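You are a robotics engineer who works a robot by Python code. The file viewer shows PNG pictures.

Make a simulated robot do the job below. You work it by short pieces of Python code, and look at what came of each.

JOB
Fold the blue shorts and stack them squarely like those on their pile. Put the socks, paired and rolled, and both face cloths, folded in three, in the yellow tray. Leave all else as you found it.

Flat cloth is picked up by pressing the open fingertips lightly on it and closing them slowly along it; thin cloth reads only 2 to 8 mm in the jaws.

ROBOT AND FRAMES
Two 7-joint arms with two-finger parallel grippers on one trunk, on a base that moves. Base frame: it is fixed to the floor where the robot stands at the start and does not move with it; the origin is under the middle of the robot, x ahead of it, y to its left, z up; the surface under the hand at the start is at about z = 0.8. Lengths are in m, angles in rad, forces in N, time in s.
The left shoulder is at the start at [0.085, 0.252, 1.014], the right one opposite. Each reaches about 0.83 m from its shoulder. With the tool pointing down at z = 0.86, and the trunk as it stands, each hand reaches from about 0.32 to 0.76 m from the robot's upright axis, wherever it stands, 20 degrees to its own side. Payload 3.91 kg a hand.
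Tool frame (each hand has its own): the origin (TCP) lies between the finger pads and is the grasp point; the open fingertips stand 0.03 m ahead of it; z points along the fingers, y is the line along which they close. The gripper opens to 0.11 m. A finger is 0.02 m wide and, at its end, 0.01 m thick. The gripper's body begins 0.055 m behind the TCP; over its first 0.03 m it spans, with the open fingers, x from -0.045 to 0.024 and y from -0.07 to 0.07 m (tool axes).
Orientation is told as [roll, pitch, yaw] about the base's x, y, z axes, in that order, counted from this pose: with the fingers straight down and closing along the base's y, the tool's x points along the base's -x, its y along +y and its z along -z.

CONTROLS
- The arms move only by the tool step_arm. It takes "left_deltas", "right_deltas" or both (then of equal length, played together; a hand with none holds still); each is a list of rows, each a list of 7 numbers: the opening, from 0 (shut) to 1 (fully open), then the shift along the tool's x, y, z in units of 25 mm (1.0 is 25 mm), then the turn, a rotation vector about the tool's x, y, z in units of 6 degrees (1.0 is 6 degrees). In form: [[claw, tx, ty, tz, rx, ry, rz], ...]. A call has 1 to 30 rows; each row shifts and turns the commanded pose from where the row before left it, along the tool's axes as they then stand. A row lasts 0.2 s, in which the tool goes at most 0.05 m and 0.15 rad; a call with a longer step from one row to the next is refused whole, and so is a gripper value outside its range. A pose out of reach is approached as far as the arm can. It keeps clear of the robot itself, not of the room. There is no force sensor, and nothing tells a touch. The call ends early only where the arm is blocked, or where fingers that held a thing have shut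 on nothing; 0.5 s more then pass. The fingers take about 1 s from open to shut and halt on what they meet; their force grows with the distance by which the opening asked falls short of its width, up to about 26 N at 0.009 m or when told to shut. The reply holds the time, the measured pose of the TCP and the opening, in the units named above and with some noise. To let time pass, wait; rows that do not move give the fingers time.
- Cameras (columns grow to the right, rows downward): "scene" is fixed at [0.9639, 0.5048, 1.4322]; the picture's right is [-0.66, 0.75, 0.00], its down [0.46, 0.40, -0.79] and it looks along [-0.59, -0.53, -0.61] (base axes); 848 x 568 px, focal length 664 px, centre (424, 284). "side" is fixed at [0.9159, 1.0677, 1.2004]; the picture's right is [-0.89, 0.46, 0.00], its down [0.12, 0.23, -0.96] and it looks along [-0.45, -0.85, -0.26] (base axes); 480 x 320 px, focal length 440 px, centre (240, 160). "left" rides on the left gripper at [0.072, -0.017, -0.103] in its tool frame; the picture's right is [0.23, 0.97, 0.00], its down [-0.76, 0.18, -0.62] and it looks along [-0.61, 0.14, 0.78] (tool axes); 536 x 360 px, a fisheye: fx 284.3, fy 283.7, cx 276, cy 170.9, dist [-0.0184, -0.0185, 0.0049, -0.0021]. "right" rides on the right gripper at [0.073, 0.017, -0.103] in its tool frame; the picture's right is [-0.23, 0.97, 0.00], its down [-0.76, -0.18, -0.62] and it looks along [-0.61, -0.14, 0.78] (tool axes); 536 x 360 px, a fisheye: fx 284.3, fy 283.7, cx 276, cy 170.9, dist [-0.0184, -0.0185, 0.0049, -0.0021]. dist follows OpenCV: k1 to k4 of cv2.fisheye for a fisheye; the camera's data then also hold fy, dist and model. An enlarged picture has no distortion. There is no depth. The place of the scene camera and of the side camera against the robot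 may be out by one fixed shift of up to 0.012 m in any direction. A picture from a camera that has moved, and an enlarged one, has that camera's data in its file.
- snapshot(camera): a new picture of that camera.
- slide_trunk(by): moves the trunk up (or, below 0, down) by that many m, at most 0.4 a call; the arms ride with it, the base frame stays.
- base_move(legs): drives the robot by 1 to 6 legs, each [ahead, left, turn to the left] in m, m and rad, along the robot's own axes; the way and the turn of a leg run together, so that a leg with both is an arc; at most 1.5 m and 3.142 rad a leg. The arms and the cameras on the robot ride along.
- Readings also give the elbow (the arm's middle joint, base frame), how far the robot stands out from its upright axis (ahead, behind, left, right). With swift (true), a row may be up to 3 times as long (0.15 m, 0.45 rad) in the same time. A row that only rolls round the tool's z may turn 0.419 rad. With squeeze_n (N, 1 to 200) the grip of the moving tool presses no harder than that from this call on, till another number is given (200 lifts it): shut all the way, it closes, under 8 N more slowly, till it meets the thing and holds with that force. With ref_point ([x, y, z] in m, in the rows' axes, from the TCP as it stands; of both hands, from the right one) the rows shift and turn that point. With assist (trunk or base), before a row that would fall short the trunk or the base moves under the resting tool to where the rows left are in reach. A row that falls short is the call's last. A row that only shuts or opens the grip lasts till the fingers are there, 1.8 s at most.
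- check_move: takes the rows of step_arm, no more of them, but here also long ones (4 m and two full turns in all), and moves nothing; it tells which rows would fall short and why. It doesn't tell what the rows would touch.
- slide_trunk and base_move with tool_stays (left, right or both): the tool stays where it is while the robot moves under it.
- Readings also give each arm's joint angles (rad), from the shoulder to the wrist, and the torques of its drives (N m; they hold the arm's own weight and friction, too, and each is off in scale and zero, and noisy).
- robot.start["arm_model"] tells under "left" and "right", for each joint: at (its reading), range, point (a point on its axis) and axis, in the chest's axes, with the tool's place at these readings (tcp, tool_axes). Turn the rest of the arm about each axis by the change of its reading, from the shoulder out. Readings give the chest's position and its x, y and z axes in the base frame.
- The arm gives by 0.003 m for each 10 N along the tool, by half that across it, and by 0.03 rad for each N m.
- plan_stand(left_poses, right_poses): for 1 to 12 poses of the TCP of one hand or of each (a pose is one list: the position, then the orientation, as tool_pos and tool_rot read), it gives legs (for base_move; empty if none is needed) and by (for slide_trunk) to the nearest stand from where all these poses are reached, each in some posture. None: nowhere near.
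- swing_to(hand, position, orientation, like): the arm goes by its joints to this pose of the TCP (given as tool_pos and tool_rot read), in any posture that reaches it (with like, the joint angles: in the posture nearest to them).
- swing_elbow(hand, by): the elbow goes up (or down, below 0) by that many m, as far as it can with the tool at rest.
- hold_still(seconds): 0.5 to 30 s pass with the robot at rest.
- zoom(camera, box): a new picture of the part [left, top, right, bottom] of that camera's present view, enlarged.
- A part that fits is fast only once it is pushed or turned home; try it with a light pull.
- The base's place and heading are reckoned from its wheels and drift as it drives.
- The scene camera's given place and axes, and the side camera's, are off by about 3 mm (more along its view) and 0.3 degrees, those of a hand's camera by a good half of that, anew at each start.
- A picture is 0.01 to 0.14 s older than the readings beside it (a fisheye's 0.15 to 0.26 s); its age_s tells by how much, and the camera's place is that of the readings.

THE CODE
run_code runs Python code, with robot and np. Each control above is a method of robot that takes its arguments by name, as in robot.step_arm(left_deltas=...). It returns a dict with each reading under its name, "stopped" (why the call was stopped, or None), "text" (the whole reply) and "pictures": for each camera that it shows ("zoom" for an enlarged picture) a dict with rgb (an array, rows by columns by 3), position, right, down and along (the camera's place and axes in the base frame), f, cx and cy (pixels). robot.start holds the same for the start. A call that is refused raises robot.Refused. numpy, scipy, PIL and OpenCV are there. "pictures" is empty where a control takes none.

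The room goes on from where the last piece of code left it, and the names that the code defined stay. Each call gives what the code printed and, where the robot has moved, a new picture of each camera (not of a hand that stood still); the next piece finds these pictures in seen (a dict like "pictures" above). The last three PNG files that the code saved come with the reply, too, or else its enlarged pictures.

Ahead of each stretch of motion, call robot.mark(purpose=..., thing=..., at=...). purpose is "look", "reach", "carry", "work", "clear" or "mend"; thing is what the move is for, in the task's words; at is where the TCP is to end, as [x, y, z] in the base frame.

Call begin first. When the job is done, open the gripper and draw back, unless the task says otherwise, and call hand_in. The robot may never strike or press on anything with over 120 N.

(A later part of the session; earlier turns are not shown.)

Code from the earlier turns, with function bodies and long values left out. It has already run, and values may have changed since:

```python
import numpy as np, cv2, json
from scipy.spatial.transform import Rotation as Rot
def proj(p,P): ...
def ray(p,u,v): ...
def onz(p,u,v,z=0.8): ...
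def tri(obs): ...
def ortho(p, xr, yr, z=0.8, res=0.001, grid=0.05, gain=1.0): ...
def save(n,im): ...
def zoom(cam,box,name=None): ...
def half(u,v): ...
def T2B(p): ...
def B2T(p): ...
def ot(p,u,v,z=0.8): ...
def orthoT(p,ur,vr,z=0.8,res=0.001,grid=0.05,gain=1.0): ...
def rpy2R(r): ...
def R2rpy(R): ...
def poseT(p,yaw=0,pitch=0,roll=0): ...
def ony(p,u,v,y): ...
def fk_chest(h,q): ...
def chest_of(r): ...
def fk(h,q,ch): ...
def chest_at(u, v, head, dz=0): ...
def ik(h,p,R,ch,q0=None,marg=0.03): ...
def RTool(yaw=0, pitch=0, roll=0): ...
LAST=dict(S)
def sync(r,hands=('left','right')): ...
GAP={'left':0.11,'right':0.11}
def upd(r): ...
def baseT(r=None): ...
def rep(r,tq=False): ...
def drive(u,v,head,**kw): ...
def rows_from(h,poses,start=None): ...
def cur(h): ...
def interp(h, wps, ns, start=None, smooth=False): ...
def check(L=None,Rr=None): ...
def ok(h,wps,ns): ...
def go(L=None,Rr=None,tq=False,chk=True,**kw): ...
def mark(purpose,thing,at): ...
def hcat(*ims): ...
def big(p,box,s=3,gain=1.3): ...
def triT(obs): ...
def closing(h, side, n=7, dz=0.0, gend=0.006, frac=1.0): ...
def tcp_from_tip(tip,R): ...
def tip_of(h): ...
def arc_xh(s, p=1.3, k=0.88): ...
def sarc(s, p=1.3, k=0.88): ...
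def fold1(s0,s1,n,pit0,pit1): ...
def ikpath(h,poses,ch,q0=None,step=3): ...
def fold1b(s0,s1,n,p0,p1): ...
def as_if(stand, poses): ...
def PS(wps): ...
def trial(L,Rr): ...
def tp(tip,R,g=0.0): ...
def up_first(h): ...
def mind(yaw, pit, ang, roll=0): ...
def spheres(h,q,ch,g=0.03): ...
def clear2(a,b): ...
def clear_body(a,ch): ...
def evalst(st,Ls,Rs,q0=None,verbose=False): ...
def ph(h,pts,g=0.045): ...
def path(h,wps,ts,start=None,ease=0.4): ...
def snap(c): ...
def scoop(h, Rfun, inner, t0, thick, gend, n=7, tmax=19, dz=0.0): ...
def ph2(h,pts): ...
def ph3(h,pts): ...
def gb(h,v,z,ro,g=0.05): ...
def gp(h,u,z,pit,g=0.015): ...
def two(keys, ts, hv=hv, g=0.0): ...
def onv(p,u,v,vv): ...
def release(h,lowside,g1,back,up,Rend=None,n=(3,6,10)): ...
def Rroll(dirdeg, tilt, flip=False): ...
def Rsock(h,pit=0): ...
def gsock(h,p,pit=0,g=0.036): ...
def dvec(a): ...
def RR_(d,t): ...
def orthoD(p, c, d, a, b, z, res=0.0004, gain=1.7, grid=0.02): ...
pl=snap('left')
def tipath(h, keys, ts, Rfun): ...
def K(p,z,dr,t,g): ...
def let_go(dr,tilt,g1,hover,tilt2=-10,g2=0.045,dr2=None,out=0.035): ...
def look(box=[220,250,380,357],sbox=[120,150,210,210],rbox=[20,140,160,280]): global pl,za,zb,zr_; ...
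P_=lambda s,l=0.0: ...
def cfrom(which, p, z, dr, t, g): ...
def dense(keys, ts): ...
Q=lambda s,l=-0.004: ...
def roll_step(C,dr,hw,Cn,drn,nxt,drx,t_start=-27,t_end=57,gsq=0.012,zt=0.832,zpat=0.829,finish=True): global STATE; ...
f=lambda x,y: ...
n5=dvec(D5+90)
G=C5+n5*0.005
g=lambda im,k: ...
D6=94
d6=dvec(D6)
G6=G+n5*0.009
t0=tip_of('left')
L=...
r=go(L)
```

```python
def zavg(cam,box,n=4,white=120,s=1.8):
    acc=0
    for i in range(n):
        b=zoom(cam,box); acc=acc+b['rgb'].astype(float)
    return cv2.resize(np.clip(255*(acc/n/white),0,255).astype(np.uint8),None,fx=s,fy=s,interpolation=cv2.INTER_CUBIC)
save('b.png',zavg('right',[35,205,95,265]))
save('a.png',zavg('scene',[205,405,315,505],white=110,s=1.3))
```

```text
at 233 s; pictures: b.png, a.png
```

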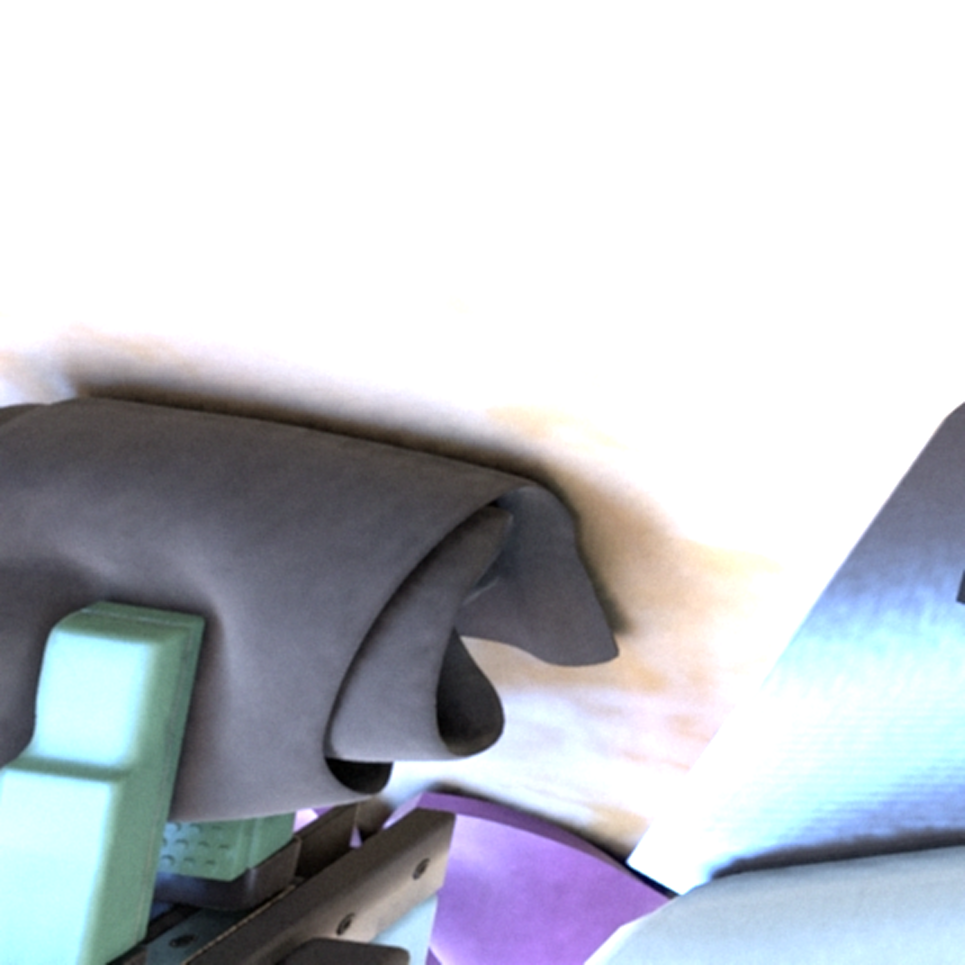

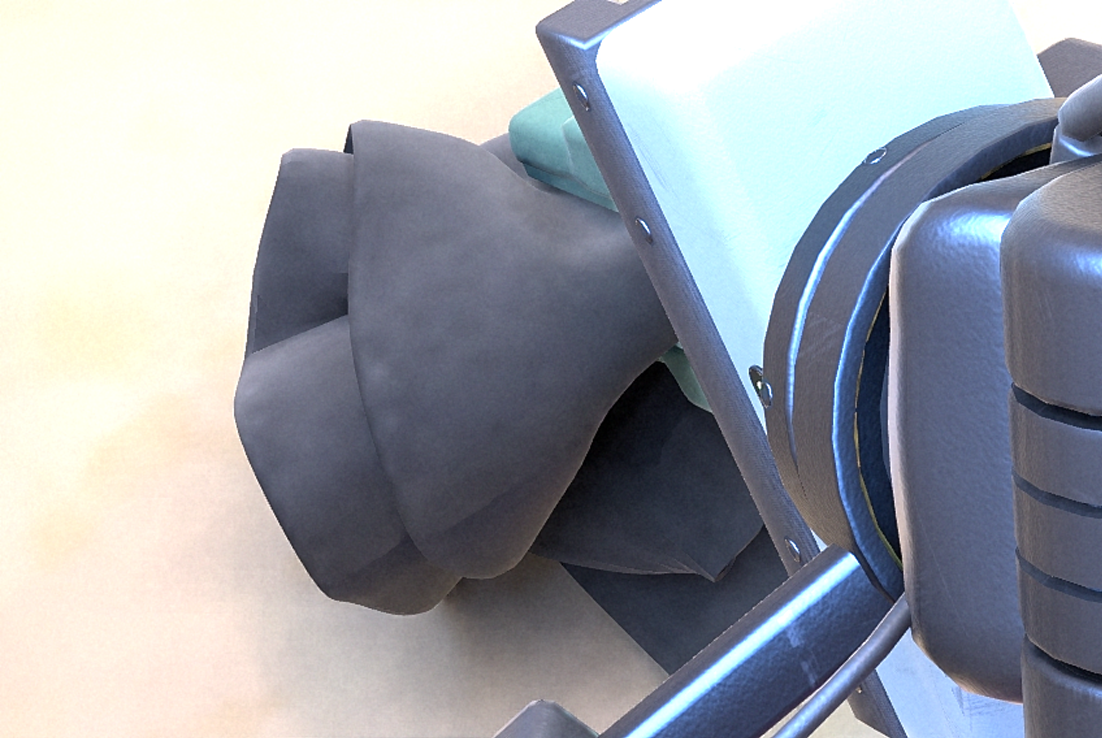

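```python
e=tip_of('left'); e[2]=0
L,STATE=dense([('R',e+d6*0.003,0.840,D6,38,0.034),('R',e+d6*0.012,0.840,D6,16,0.050),('R',e+d6*0.018,0.837,D6,0,0.060),('R',e-d6*0.002,0.868,D6,-6,0.074),('R',e-d6*0.03,0.876,D6,-8,0.088)],[3,3,3,3,2])
mark('work','socks',B2T(L[-1][0])); r=go(L)
look(box=[190,380,370,507], sbox=[75,170,165,230])
save('o.png',orthoD(pl,G6,94,(-0.10,0.10),(-0.10,0.1),0.815))
```

```text
t=236.3 stop=None base=[  0.0344   0.1127 -27.4968] chest=[0.096 0.08  1.028]
 l T=[0.6817 0.1824 0.9129] gap=0.0878 err(mm)=[-1.8 -1.   1.1] rot=0.2 q=[ 2.47  0.95 -1.73  1.62 -1.45  1.77  1.21]
 r T=[ 0.3595 -0.2805  0.9503] gap=0.0542 err(mm)=[-0.5 -0.5  0.3] rot=0.3 q=[ 2.34  0.78 -1.39  1.96  1.8  -1.8  -1.46]
at 236 s; pictures: scene, left, side, z1.png, z2.png, o.png
```

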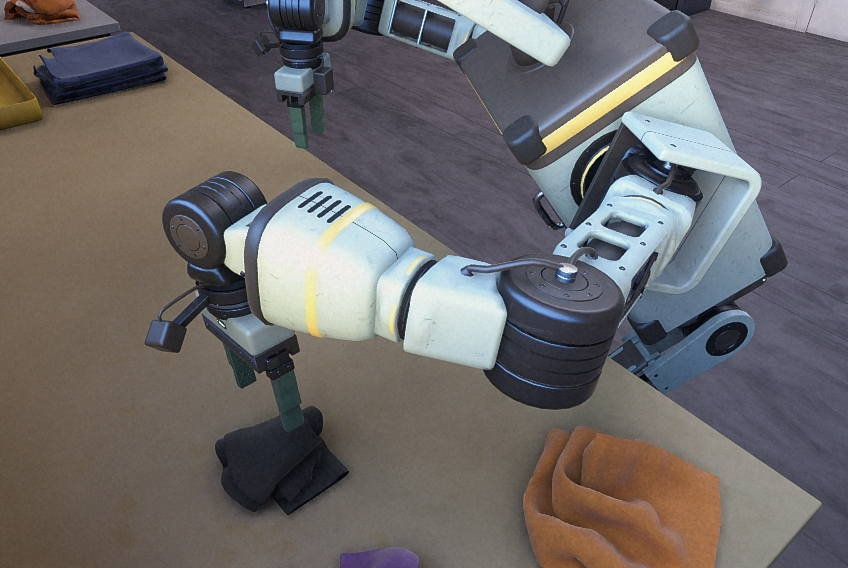

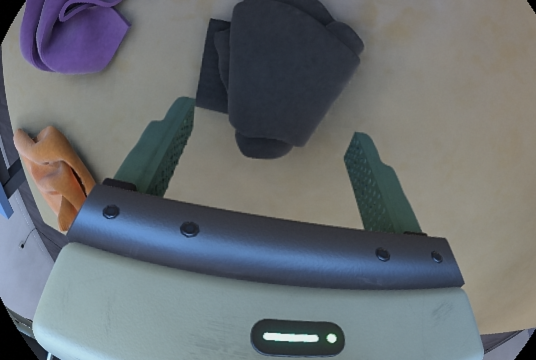

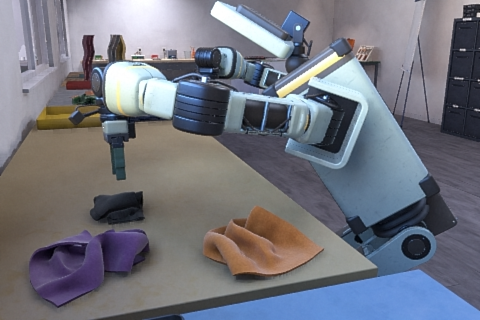

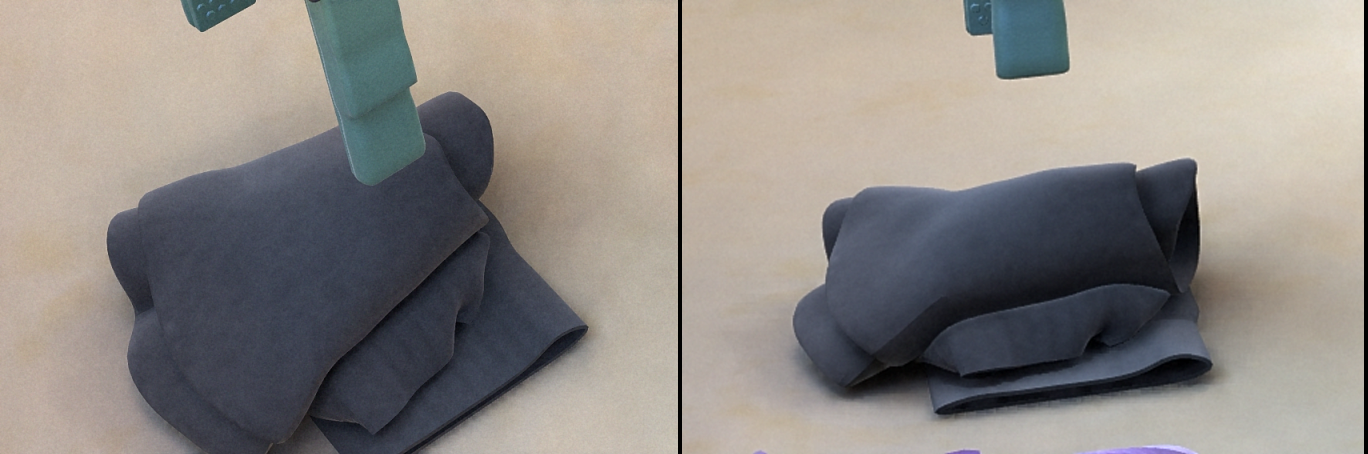

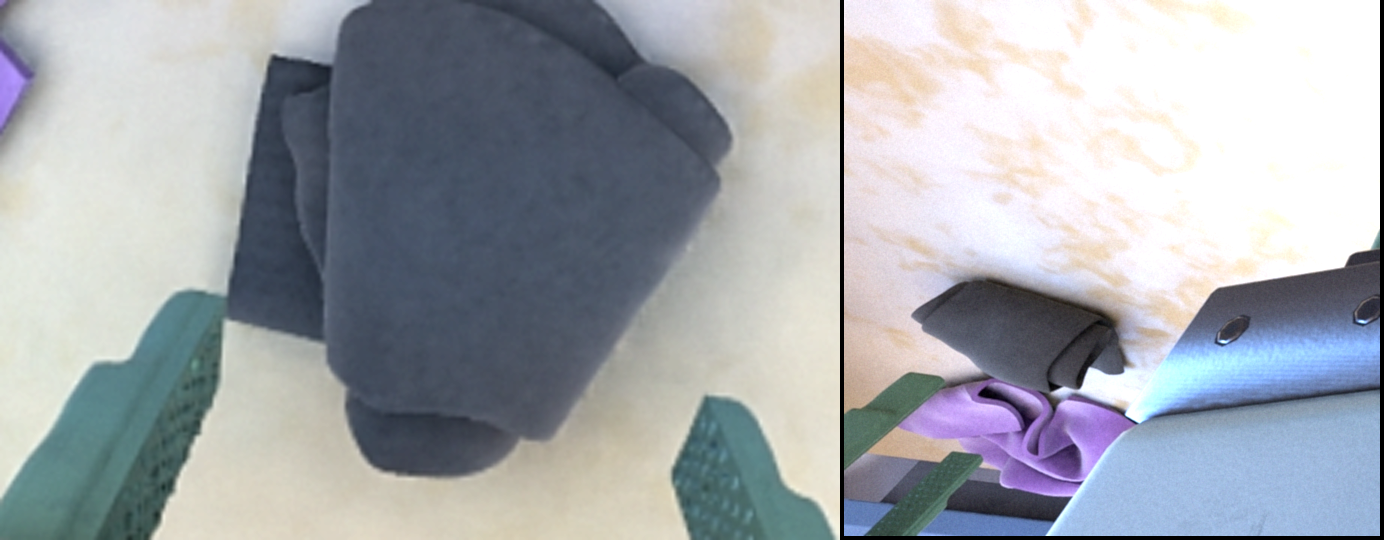

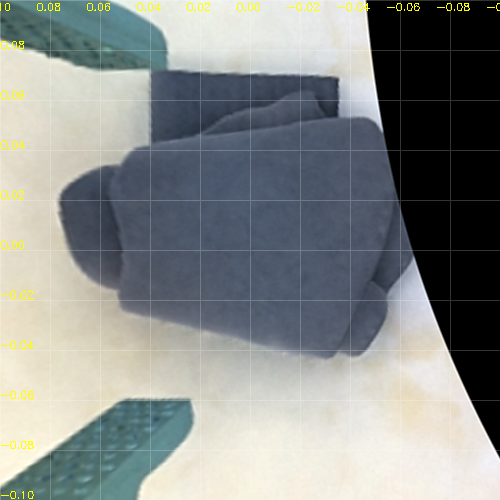

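```python
D7=93; d7=dvec(D7); G7=G6+n5*0.003
L1,S1=dense([('F',G7+d7*0.051,0.856,D7,-11,0.096),('F',G7+d7*0.051,0.818,D7,-11,0.098)],[2,4])
mark('reach','socks',B2T(L1[-1][0])); r=go(L1); STATE=S1
L,STATE=dense([('F',G7+d7*0.040,0.815,D7,-12,0.076),('F',G7+d7*0.028,0.816,D7,-19,0.050),('F',G7+d7*0.019,0.819,D7,-30,0.028),('F',G7+d7*0.013,0.822,D7,-30,0.013)],[3,3,3,3])
mark('reach','socks',B2T(L[-1][0])); r=go(L)
look(box=[190,380,370,507], sbox=[75,170,165,230])
```

```text
t=237.8 stop=None base=[  0.0344   0.1127 -27.4968] chest=[0.096 0.08  1.028]
 l T=[0.6792 0.1824 0.838 ] gap=0.0990 err(mm)=[-1.3 -0.7 -0.1] rot=0.2 q=[ 2.34  0.94 -1.78  1.66 -1.55  1.67  1.24]
 r T=[ 0.3596 -0.2806  0.9502] gap=0.0542 err(mm)=[-0.4 -0.6  0.2] rot=0.3 q=[ 2.34  0.78 -1.39  1.96  1.8  -1.8  -1.46]
t=240.5 stop=None base=[  0.0344   0.1127 -27.4968] chest=[0.096 0.08  1.028]
 l T=[0.6795 0.1773 0.8454] gap=0.0175 err(mm)=[-1.2 -1.   0.7] rot=0.2 q=[ 2.45  0.72 -2.    1.52 -1.51  1.84  1.26]
 r T=[ 0.3595 -0.2804  0.9505] gap=0.0542 err(mm)=[-0.5 -0.4  0.5] rot=0.3 q=[ 2.34  0.78 -1.38  1.96  1.79 -1.8  -1.46]
at 241 s; pictures: scene, left, side, z1.png, z2.png
```

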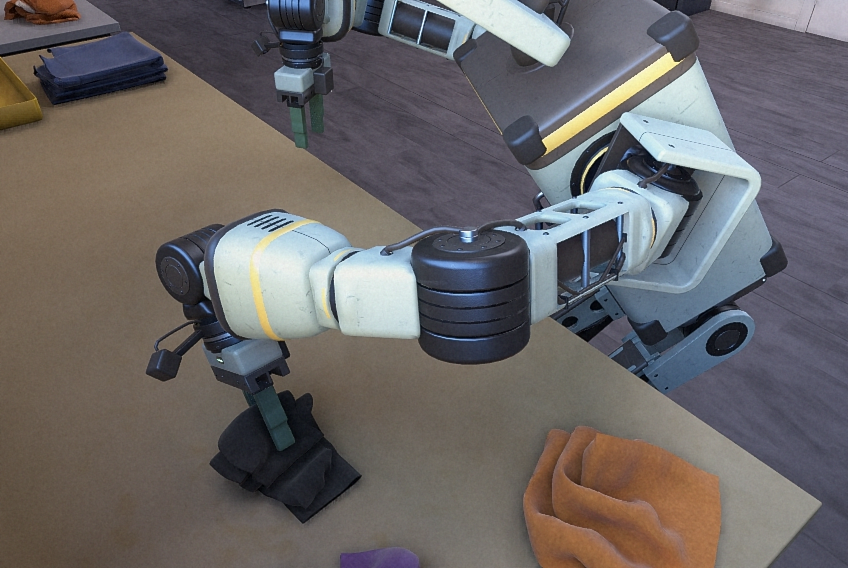

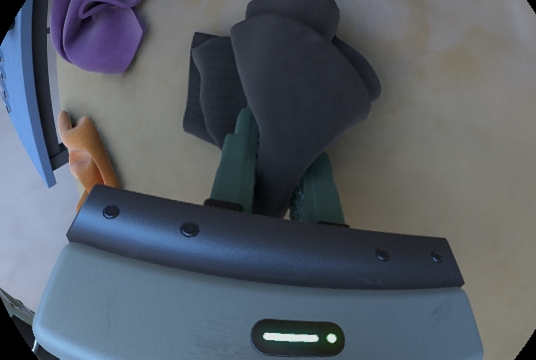

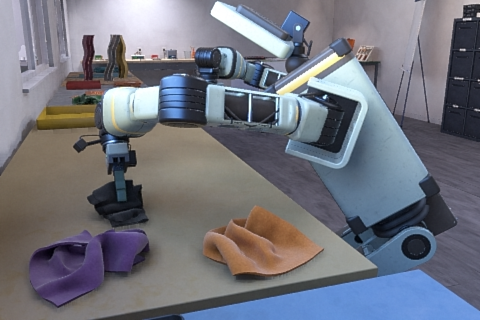

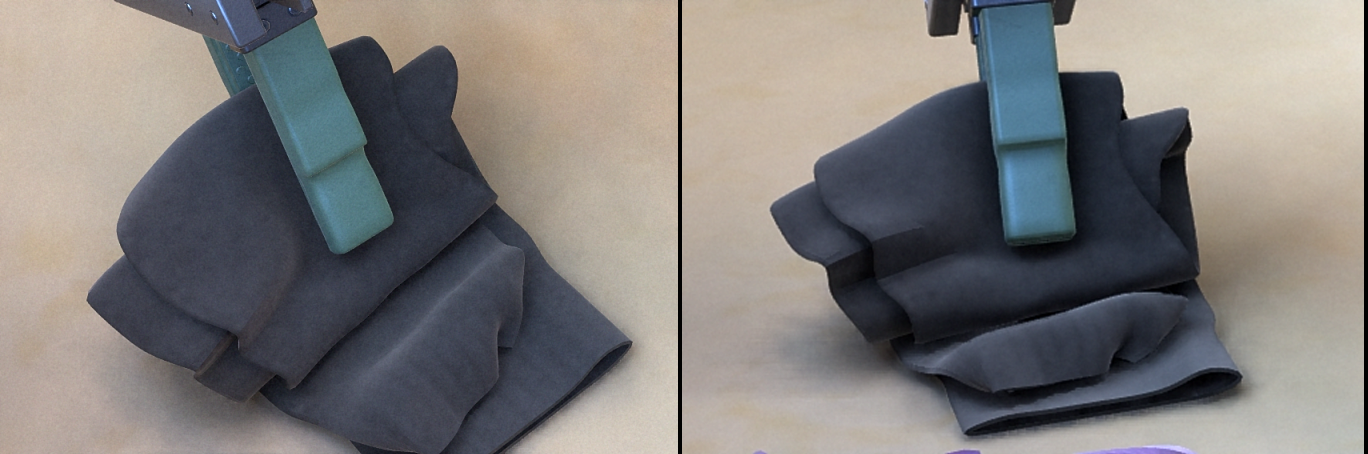

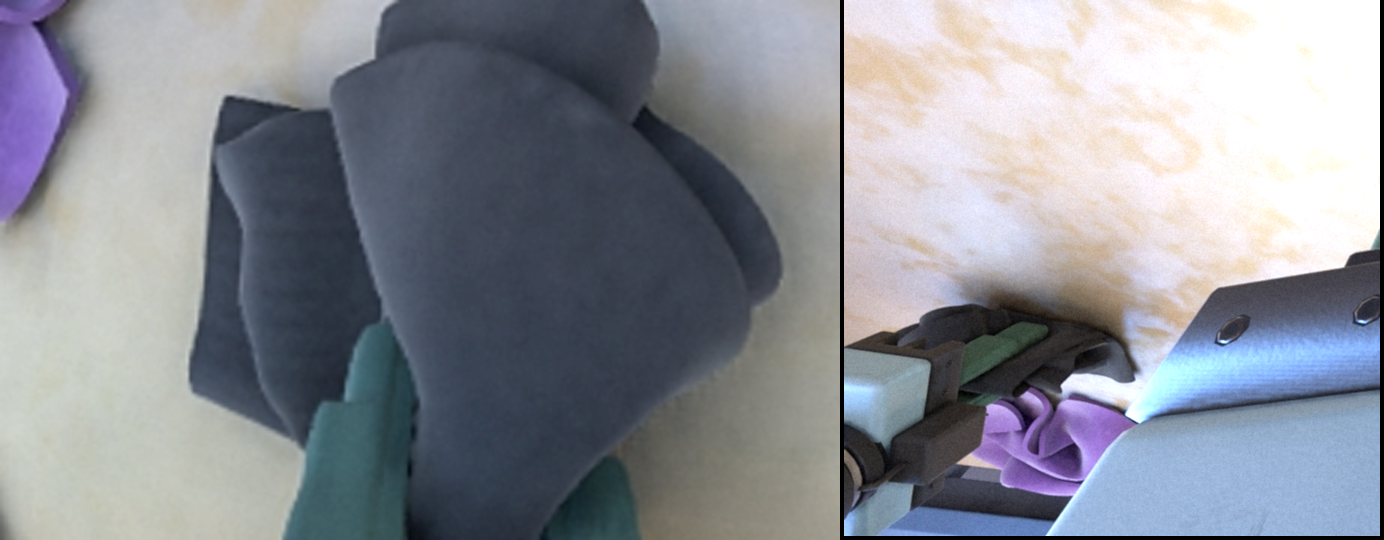

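```python
pr,Rr_,gr=cur('right'); b0=baseT()
def right_at(st):
    Rz=Rot.from_euler('z',st[2]-b0[2],degrees=True).as_matrix()
    return (T2B([st[0],st[1],0])+Rz@(T2B(pr)-T2B([b0[0],b0[1],0])),Rz@Rr_,gr)
keys=[(0.80,-1.09,0.98,150,10),(0.90,-1.09,0.93,175,20),(0.93,-1.09,0.87,180,35),(0.91,-1.09,0.835,180,58),(0.88,-1.09,0.86,180,30),(0.8,-1.09,0.95,180,15)]
Ls=[(T2B(tcp_from_tip(k[:3],RR_(k[3],k[4]))),RR_(k[3],k[4]),0.02) for k in keys]
for st in [(0.04,-1.0,-27),(0.08,-1.0,-27),(0.10,-1.0,-27),(0.08,-1.1,-20),(0.10,-1.15,-10),(0.08,-0.9,-35),(0.1,-0.85,-40)]:
    print(st,evalst(st,Ls,[right_at(st)]*len(Ls)),np.round(B2T(right_at(st)[0]),2))
evalst((0.08,-1.0,-27),Ls,[right_at((0.08,-1.0,-27))]*len(Ls),verbose=True)
print(LAST['text'] if 'text' in LAST else '')
```

```text
(0.04, -1.0, -27) [0.069 0.288 0.171 0.065] [ 0.37 -1.39  0.95]
(0.08, -1.0, -27) [0.    0.31  0.171 0.624] [ 0.41 -1.39  0.95]
(0.1, -1.0, -27) [0.    0.296 0.171 0.83 ] [ 0.43 -1.39  0.95]
(0.08, -1.1, -20) [0.    0.323 0.171 0.715] [ 0.45 -1.45  0.95]
(0.1, -1.15, -10) [0.    0.266 0.171 0.57 ] [ 0.53 -1.43  0.95]
(0.08, -0.9, -35) [0.    0.319 0.171 0.319] [ 0.35 -1.33  0.95]
(0.1, -0.85, -40) [0.003 0.322 0.171 0.553] [ 0.33 -1.3   0.95]
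[0.    0.361 0.171 1.028] [ 2.59  0.48 -1.77  1.03 -1.34  1.6   2.05] [ 2.34  0.78 -1.38  1.96  1.8  -1.81 -1.46] low 0.978
[0.    0.37  0.171 0.624] [ 2.46  0.31 -1.86  0.62 -1.47  1.4   2.26] [ 2.34  0.78 -1.38  1.96  1.8  -1.81 -1.46] low 0.978
[0.    0.36  0.171 0.918] [ 2.41  0.4  -1.96  0.92 -1.75  1.12  2.65] [ 2.34  0.78 -1.38  1.96  1.8  -1.81 -1.46] low 0.903
[0.    0.31  0.171 1.375] [ 1.97  0.58 -1.42  1.37 -2.74  1.31  2.97] [ 2.34  0.78 -1.38  1.96  1.8  -1.81 -1.46] low 0.823
[0.    0.337 0.171 1.144] [ 2.07  0.49 -1.23  1.14 -2.24  1.53  2.61] [ 2.34  0.78 -1.38  1.96  1.8  -1.81 -1.46] low 0.901
[0.    0.327 0.171 1.176] [ 2.21  0.46 -1.12  1.18 -1.99  1.89  2.63] [ 2.34  0.78 -1.38  1.96  1.8  -1.81 -1.46] low 0.968
time_s: 240.5
left_tool_pos: [0.6998, 0.0583, 0.8454]
left_tool_rot: [-0.527, 0.0, 3.023]
left_finger_gap: 0.0175
left_joint angles: [2.45, 0.724, -2.005, 1.525, -1.51, 1.836, 1.262]
left_joint torques: [18.31, -2.93, 6.58, -1.66, -0.3, 0.8, 0.37]
left_elbow: [0.604, 0.2529, 1.076]
right_tool_pos: [0.3062, -0.3378, 0.9505]
right_tool_rot: [-0.002, 0.0, 2.023]
right_finger_gap: 0.0542
right_joint angles: [2.337, 0.784, -1.379, 1.96, 1.794, -1.805, -1.461]
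right_joint torques: [16.45, -0.42, 6.75, -2.26, -0.22, 0.02, -0.02]
right_elbow: [0.0381, -0.471, 1.0619]
left joints allow a turn about the tool's z of: [4.189, -1.745]
trunk travel left (down, up): [-0.276, 0.238]
robot x, y, heading: [0.0532, 0.1051, -0.652]
stands out: [0.65, 0.32, 0.53, 0.54]
chest position: [0.1084, 0.0625, 1.0276]
chest axes: [[0.6514, -0.4992, -0.5714], [0.6082, 0.7938, -0.0001], [0.4536, -0.3474, 0.8207]]
at 241 s; pictures: none, as the robot has not moved
```

```python
keys=[(0.78,-1.10,0.98,150,10),(0.88,-1.10,0.93,175,25),(0.93,-1.10,0.87,178,40),(0.915,-1.10,0.835,178,56),(0.88,-1.10,0.86,178,35),(0.8,-1.10,0.95,178,20)]
Ls=[(T2B(tcp_from_tip(k[:3],RR_(k[3],k[4]))),RR_(k[3],k[4]),0.02) for k in keys]
for st in [(0.10,-1.15,-10),(0.09,-1.22,-10),(0.09,-1.2,-18),(0.10,-1.28,-5)]:
    print(st,np.round(B2T(right_at(st)[0]),2)); evalst(st,Ls,[right_at(st)]*len(Ls),verbose=True)
zz=zoom('side',[20,70,200,150],'a.png')
```

```text
(0.1, -1.15, -10) [ 0.53 -1.43  0.95]
[0.    0.284 0.171 1.127] [ 2.59  0.41 -1.72  1.13 -1.31  1.58  1.93] [ 2.34  0.78 -1.38  1.96  1.8  -1.81 -1.46] low 0.978
[0.    0.302 0.171 0.951] [ 2.49  0.32 -1.82  0.95 -1.53  1.29  2.3 ] [ 2.34  0.78 -1.38  1.96  1.8  -1.81 -1.46] low 0.978
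[0.    0.288 0.171 1.02 ] [ 2.38  0.33 -1.91  1.02 -1.83  0.99  2.56] [ 2.34  0.78 -1.38  1.96  1.8  -1.81 -1.46] low 0.894
[0.    0.266 0.171 1.353] [ 2.19  0.47 -1.76  1.35 -2.5   1.01  2.97] [ 2.34  0.78 -1.38  1.96  1.8  -1.81 -1.46] low 0.827
[0.    0.267 0.171 1.244] [ 2.26  0.44 -1.62  1.24 -2.02  1.23  2.6 ] [ 2.34  0.78 -1.38  1.96  1.8  -1.81 -1.46] low 0.893
[0.    0.27  0.171 1.296] [ 2.41  0.45 -1.51  1.3  -1.7   1.59  2.55] [ 2.34  0.78 -1.38  1.96  1.8  -1.81 -1.46] low 0.978
(0.09, -1.22, -10) [ 0.52 -1.5   0.95]
[0.    0.348 0.171 1.172] [ 2.6   0.55 -1.73  1.17 -1.31  1.59  1.84] [ 2.34  0.78 -1.38  1.96  1.8  -1.81 -1.46] low 0.978
[0.    0.363 0.171 1.008] [ 2.49  0.46 -1.81  1.01 -1.54  1.28  2.21] [ 2.34  0.78 -1.38  1.96  1.8  -1.81 -1.46] low 0.978
[0.    0.351 0.171 1.076] [ 2.38  0.48 -1.88  1.08 -1.84  0.96  2.46] [ 2.34  0.78 -1.38  1.96  1.8  -1.81 -1.46] low 0.894
[0.    0.33  0.171 1.403] [ 2.25  0.62 -1.85  1.4  -2.46  0.89  2.95] [ 2.34  0.78 -1.38  1.96  1.8  -1.81 -1.46] low 0.827
[0.    0.332 0.171 1.297] [ 2.32  0.59 -1.72  1.3  -1.93  1.14  2.53] [ 2.34  0.78 -1.38  1.96  1.8  -1.81 -1.46] low 0.893
[0.    0.336 0.171 1.351] [ 2.49  0.61 -1.63  1.35 -1.62  1.52  2.45] [ 2.34  0.78 -1.38  1.96  1.8  -1.81 -1.46] low 0.978
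(0.09, -1.2, -18) [ 0.48 -1.53  0.95]
[0.    0.402 0.171 1.349] [ 2.65  0.76 -1.76  1.35 -1.34  1.61  1.94] [ 2.34  0.78 -1.38  1.96  1.8  -1.81 -1.46] low 0.978
[0.    0.418 0.171 1.218] [ 2.54  0.69 -1.84  1.22 -1.6   1.31  2.33] [ 2.34  0.78 -1.38  1.96  1.8  -1.81 -1.46] low 0.978
[0.    0.406 0.171 1.277] [ 2.41  0.7  -1.89  1.28 -1.93  1.02  2.58] [ 2.34  0.78 -1.38  1.96  1.8  -1.81 -1.46] low 0.894
[0.    0.384 0.171 1.56 ] [ 2.21  0.83 -1.77  1.56 -2.53  1.    2.97] [ 2.34  0.78 -1.38  1.96  1.8  -1.81 -1.46] low 0.827
[0.    0.387 0.171 1.466] [ 2.29  0.8  -1.67  1.47 -2.01  1.22  2.61] [ 2.34  0.78 -1.38  1.96  1.8  -1.81 -1.46] low 0.893
[0.    0.388 0.171 1.508] [ 2.47  0.8  -1.57  1.51 -1.67  1.59  2.54] [ 2.34  0.78 -1.38  1.96  1.8  -1.81 -1.46] low 0.978
(0.1, -1.28, -5) [ 0.55 -1.52  0.95]
[0.    0.351 0.171 1.144] [ 2.59  0.55 -1.73  1.14 -1.31  1.6   1.73] [ 2.34  0.78 -1.38  1.96  1.8  -1.81 -1.46] low 0.978
[0.    0.365 0.171 0.978] [ 2.48  0.45 -1.8   0.98 -1.52  1.26  2.1 ] [ 2.34  0.78 -1.38  1.96  1.8  -1.81 -1.46] low 0.978
[0.    0.352 0.171 1.05 ] [ 2.36  0.47 -1.86  1.05 -1.8   0.92  2.35] [ 2.34  0.78 -1.38  1.96  1.8  -1.81 -1.46] low 0.894
[0.    0.336 0.171 1.387] [ 2.22  0.63 -1.8   1.39 -2.44  0.83  2.84] [ 2.34  0.78 -1.38  1.96  1.8  -1.81 -1.46] low 0.827
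[0.    0.336 0.171 1.278] [ 2.29  0.59 -1.68  1.28 -1.91  1.12  2.42] [ 2.34  0.78 -1.38  1.96  1.8  -1.81 -1.46] low 0.893
[0.    0.341 0.171 1.337] [ 2.47  0.61 -1.6   1.34 -1.62  1.51  2.35] [ 2.34  0.78 -1.38  1.96  1.8  -1.81 -1.46] low 0.978
at 241 s; pictures: a.png
```

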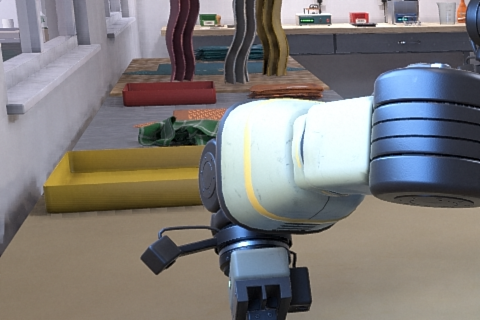

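```python
t0=tip_of('left')
L=tipath('left',[K(t0,t0[2],D7,-30,0.012),K((0.675,0.20),0.87,96,-8,0.012),K((0.675,0.17),0.94,110,12,0.012),K((0.68,0.10),0.985,132,22,0.012)],[0,4,8,12],RR_)
mark('carry','socks',[0.90,-1.10,0.85]); r=go(L)
look(box=[130,300,370,470], sbox=[60,110,180,230])
```

```text
t=244.4 stop=None base=[  0.0344   0.1127 -27.4968] chest=[0.096 0.08  1.027]
 l T=[0.6723 0.1072 1.0129] gap=0.0164 err(mm)=[-0.2 -1.1  0.1] rot=0.3 q=[ 2.64  0.98 -1.66  1.76 -1.42  1.47  2.02]
 r T=[ 0.3595 -0.2805  0.9502] gap=0.0542 err(mm)=[-0.5 -0.5  0.2] rot=0.3 q=[ 2.34  0.78 -1.38  1.96  1.79 -1.8  -1.46]
at 245 s; pictures: scene, left, side, z1.png, z2.png
```

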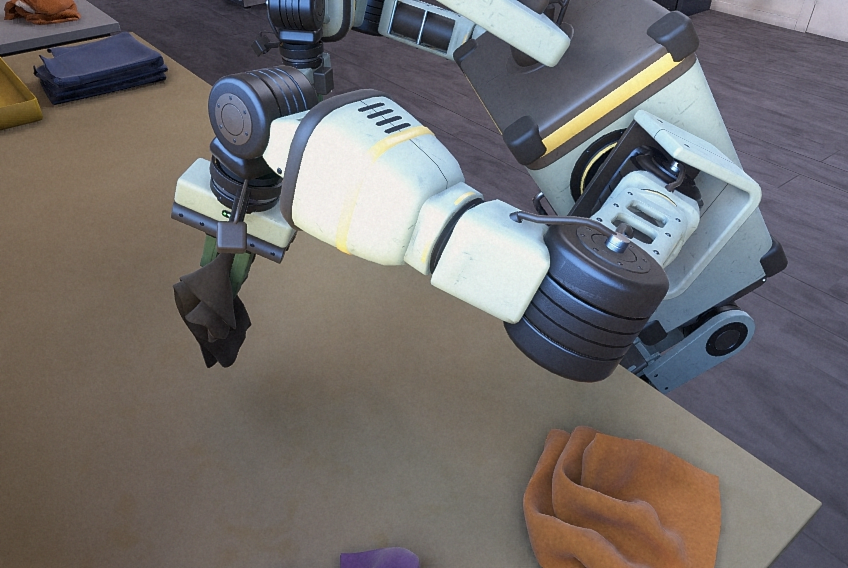

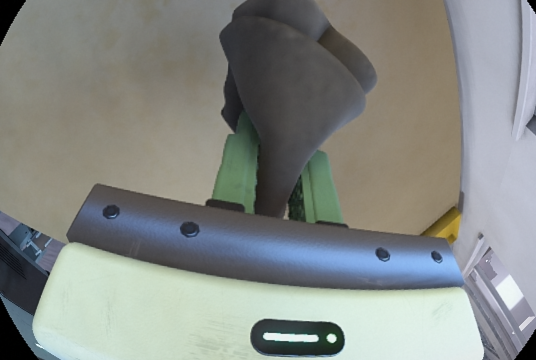

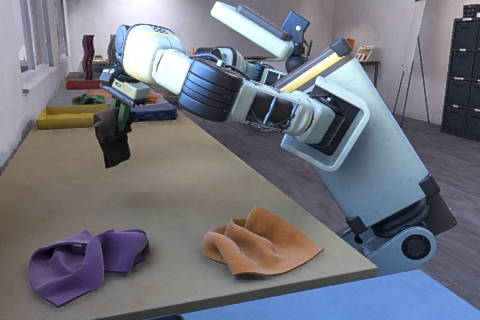

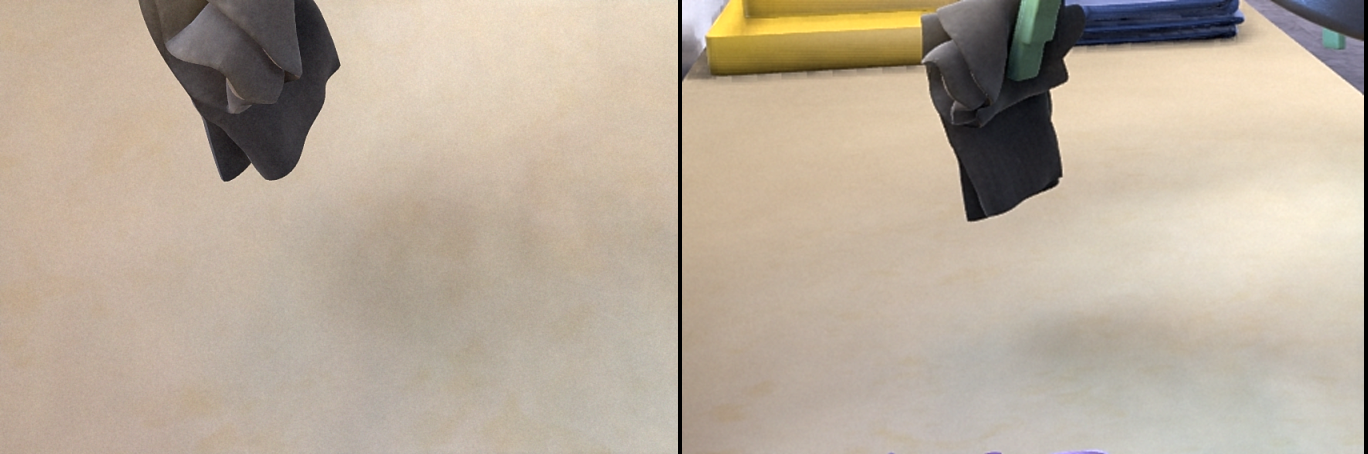

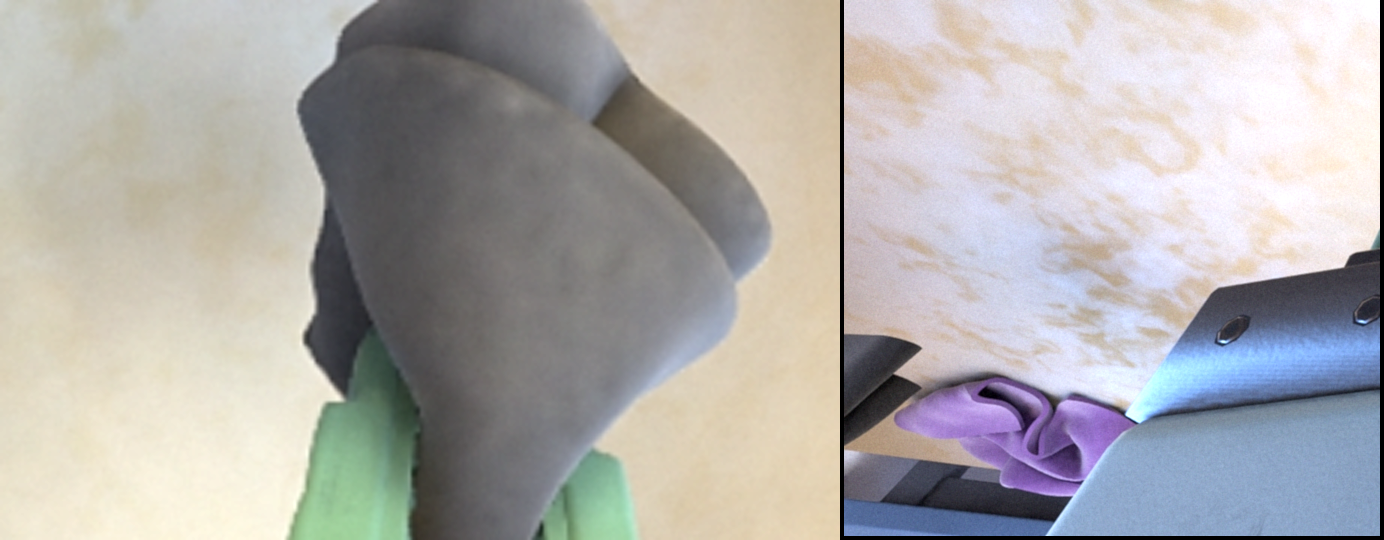

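```python
mark('carry','socks',[0.70,-1.04,1.01]); r=drive(0.10,-1.24,-8)
pl=snap('left'); pr_=snap('right'); zz=zoom('side',[20,50,200,170],'a.png'); save('r.png',pr_['rgb'])
```

```text
t=256.1 stop=None base=[ 0.101  -1.242  -7.6725] chest=[ 0.172 -1.251  1.028]
 l T=[ 0.7029 -1.0275  1.0124] gap=0.0161 err(mm)=[0. 0. 0.] rot=0.0 q=[ 2.64  0.98 -1.66  1.76 -1.43  1.47  2.02]
 r T=[ 0.5429 -1.4993  0.9502] gap=0.0542 err(mm)=[0. 0. 0.] rot=0.0 q=[ 2.34  0.78 -1.38  1.96  1.79 -1.8  -1.46]
at 256 s; pictures: scene, right, left, side, a.png, r.png
```

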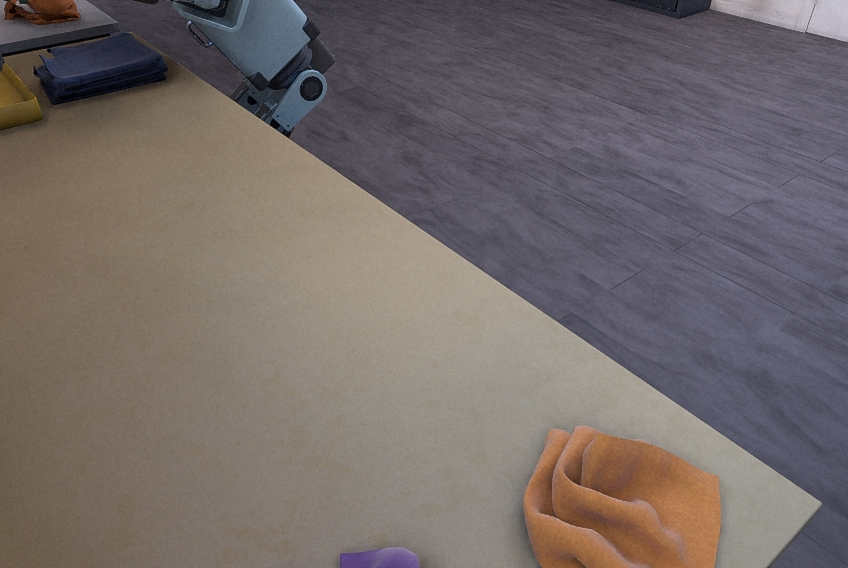

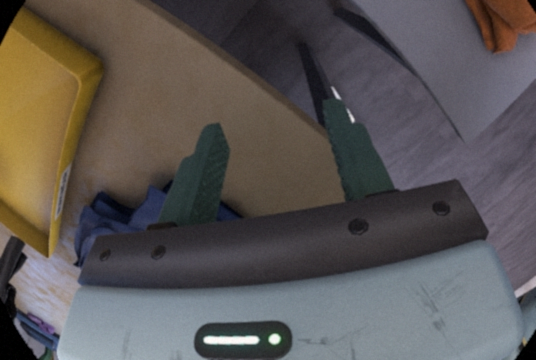

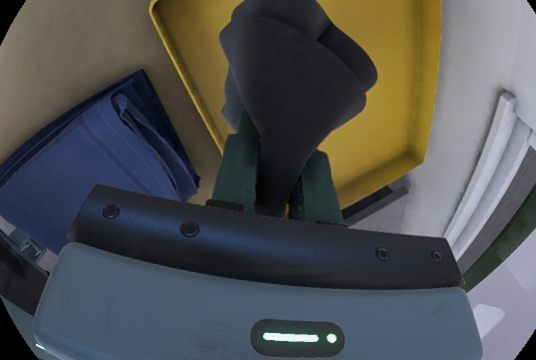

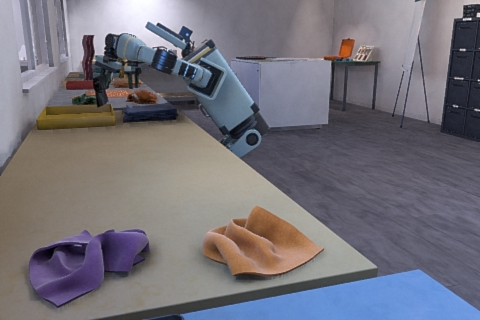

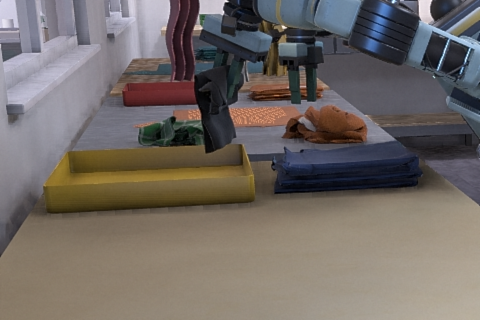

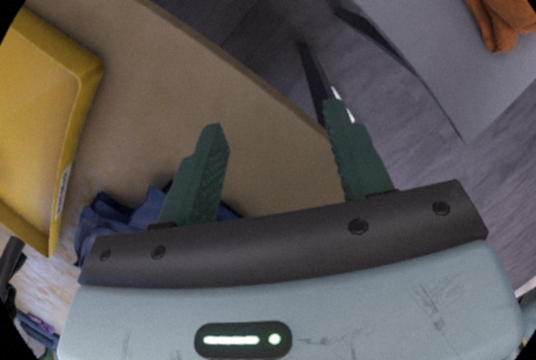

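```python
pl=snap('left'); pr_=snap('right')
a=orthoT(pl,(0.5,1.08),(-1.55,-0.88),z=0.842,res=0.001,gain=1.5); b=orthoT(pr_,(0.5,1.08),(-1.55,-0.88),z=0.842,res=0.001,gain=1.5)
save('o.png',hcat(a,b))
print('near-left',triT([(pl,150,8),(pr_,52,256)]))
```

```text
near-left (array([ 0.6619, -0.9664,  0.8399]), array([0.0045, 0.0045]))
at 256 s; pictures: o.png
```

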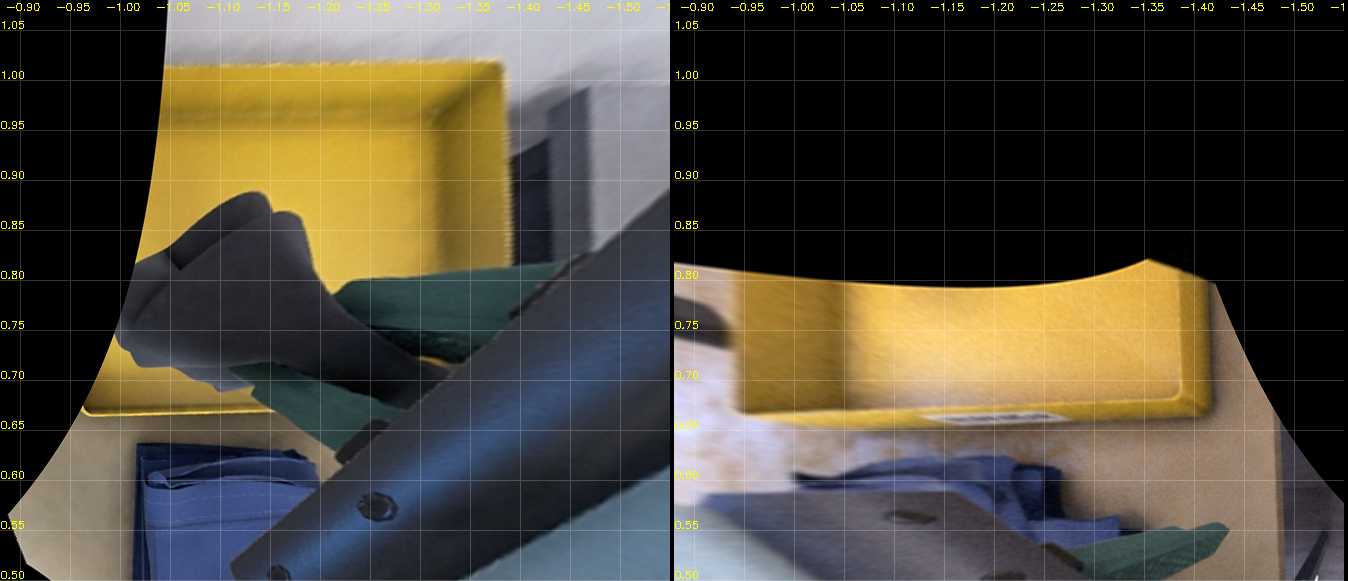

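```python
p,R,g_=cur('left'); t0=tip_of('left'); d0=132+(baseT()[2]+27.4968); print(t0,d0)
GAP['left']=0.012
keys=[K(t0,t0[2],d0,22,0.012),K((0.80,-1.06),0.955,168,28,0.012),K((0.885,-1.08),0.888,177,32,0.012),K((0.945,-1.08),0.856,178,40,0.012),K((0.950,-1.08),0.833,178,56,0.012)]
L=tipath('left',keys,[0,4,8,12,16],RR_)
print(trial(L,None))
```

```text
[ 0.71282359 -1.03266827  0.98455126] 151.8243
every row is in reach
at 256 s; pictures: scene, side
```

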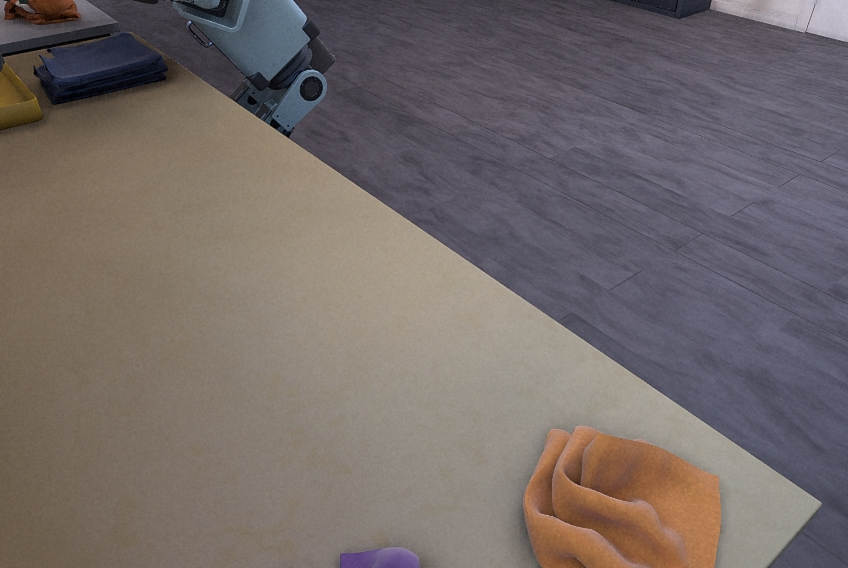

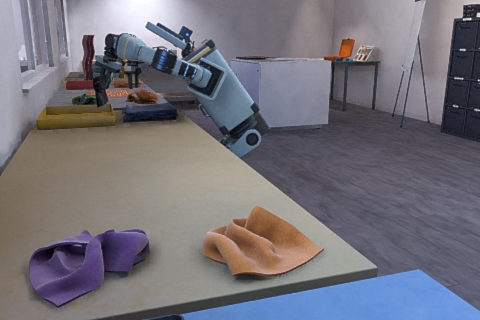

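```python
mark('carry','socks',B2T(L[-1][0])); r=go(L); STATE=[178,56,r['left_finger_gap']]
pl=snap('left'); zz=zoom('side',[25,85,135,145],'a.png'); save('l.png',big(pl,(0,0,536,250),2,1.6))
```

```text
t=259.7 stop=None base=[ 0.101  -1.2421 -7.6725] chest=[ 0.172 -1.252  1.028]
 l T=[ 0.9254 -1.0799  0.8499] gap=0.0157 err(mm)=[ 0.2 -0.8  0.1] rot=0.4 q=[ 2.23  0.58 -1.86  1.25 -2.4   0.76  2.84]
 r T=[ 0.5428 -1.4995  0.9501] gap=0.0542 err(mm)=[-0.1 -0.2 -0.1] rot=0.0 q=[ 2.34  0.78 -1.38  1.96  1.79 -1.8  -1.46]
at 260 s; pictures: scene, left, side, a.png, l.png
```

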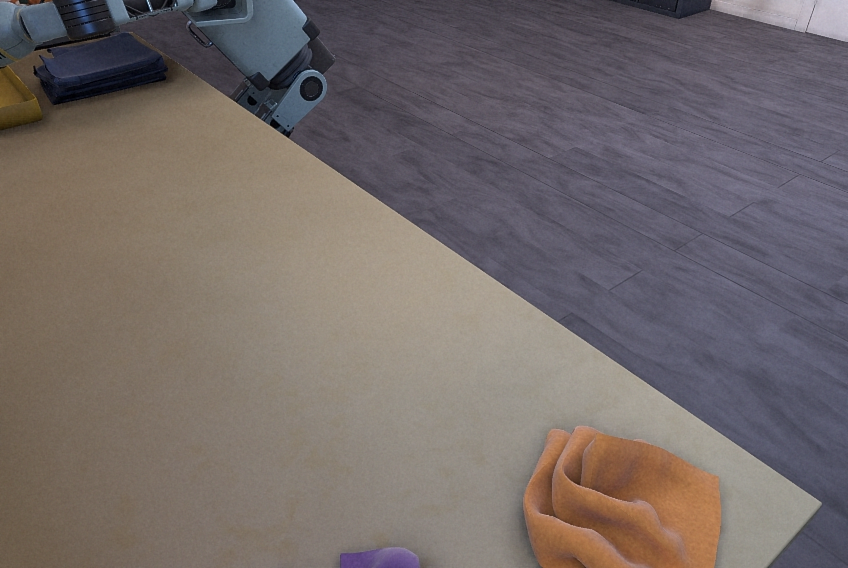

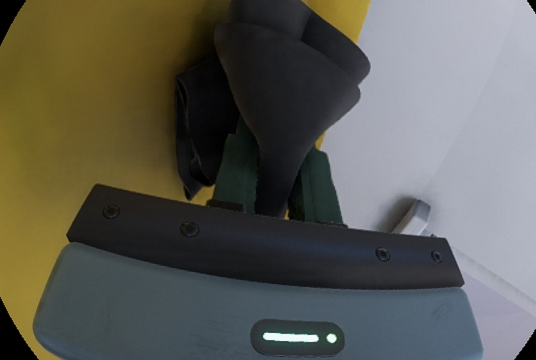

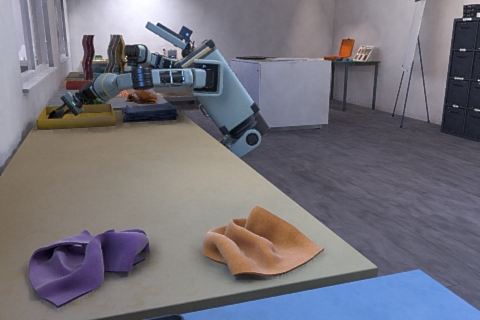

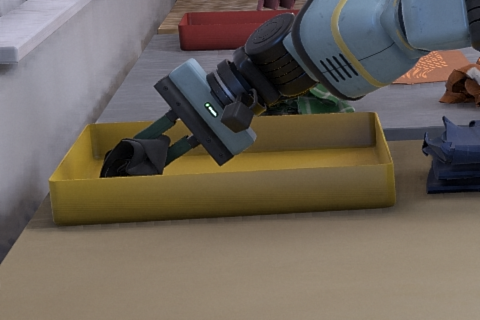

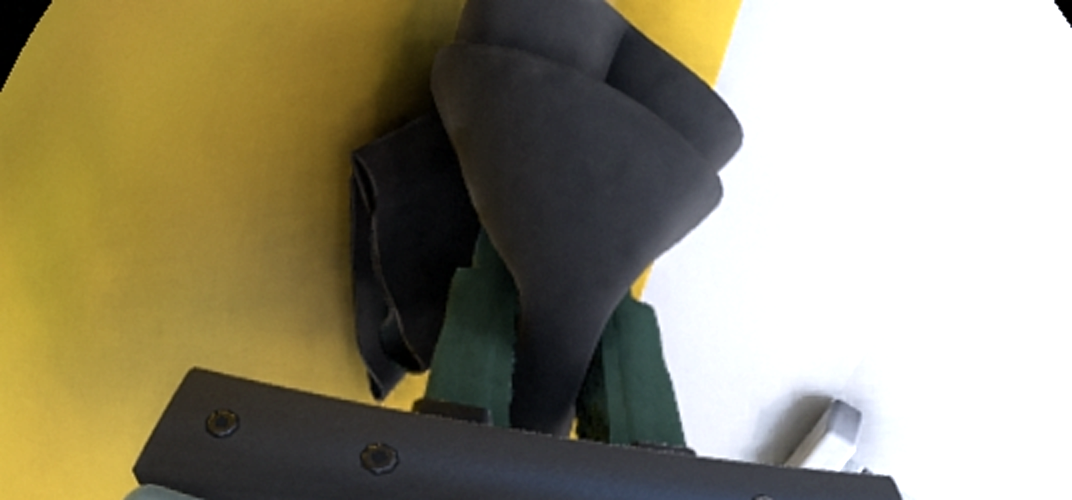

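```python
e=tip_of('left'); e[2]=0; d8=dvec(178)
L,STATE=dense([('R',e+d8*0.002,0.846,178,45,0.032),('R',e+d8*0.014,0.846,178,34,0.048),('R',e+d8*0.030,0.848,178,29,0.056),('R',e+d8*0.06,0.90,174,26,0.06),('R',e+d8*0.13+[0,0.02,0],0.965,160,22,0.06)],[3,3,2,3,4])
print(trial(L,None))
mark('clear','socks',B2T(L[-1][0])); r=go(L)
pl=snap('left'); zz=zoom('side',[25,85,135,145],'a.png'); save('l.png',big(pl,(0,0,536,250),2,1.6))
save('o.png',orthoT(pl,(0.75,1.05),(-1.25,-0.93),z=0.82,res=0.0005,grid=0.02,gain=2))
```

```text
every row is in reach
t=264.6 stop=None base=[ 0.101  -1.2421 -7.6725] chest=[ 0.172 -1.252  1.027]
 l T=[ 0.7831 -1.0434  0.9819] gap=0.0602 err(mm)=[-0.2 -1.3  0.3] rot=0.2 q=[ 2.56  0.79 -1.73  1.47 -1.49  1.37  2.04]
 r T=[ 0.5427 -1.4996  0.9502] gap=0.0542 err(mm)=[-0.1 -0.3  0. ] rot=0.0 q=[ 2.34  0.78 -1.38  1.96  1.8  -1.8  -1.46]
at 265 s; pictures: scene, left, side, a.png, l.png, o.png
```

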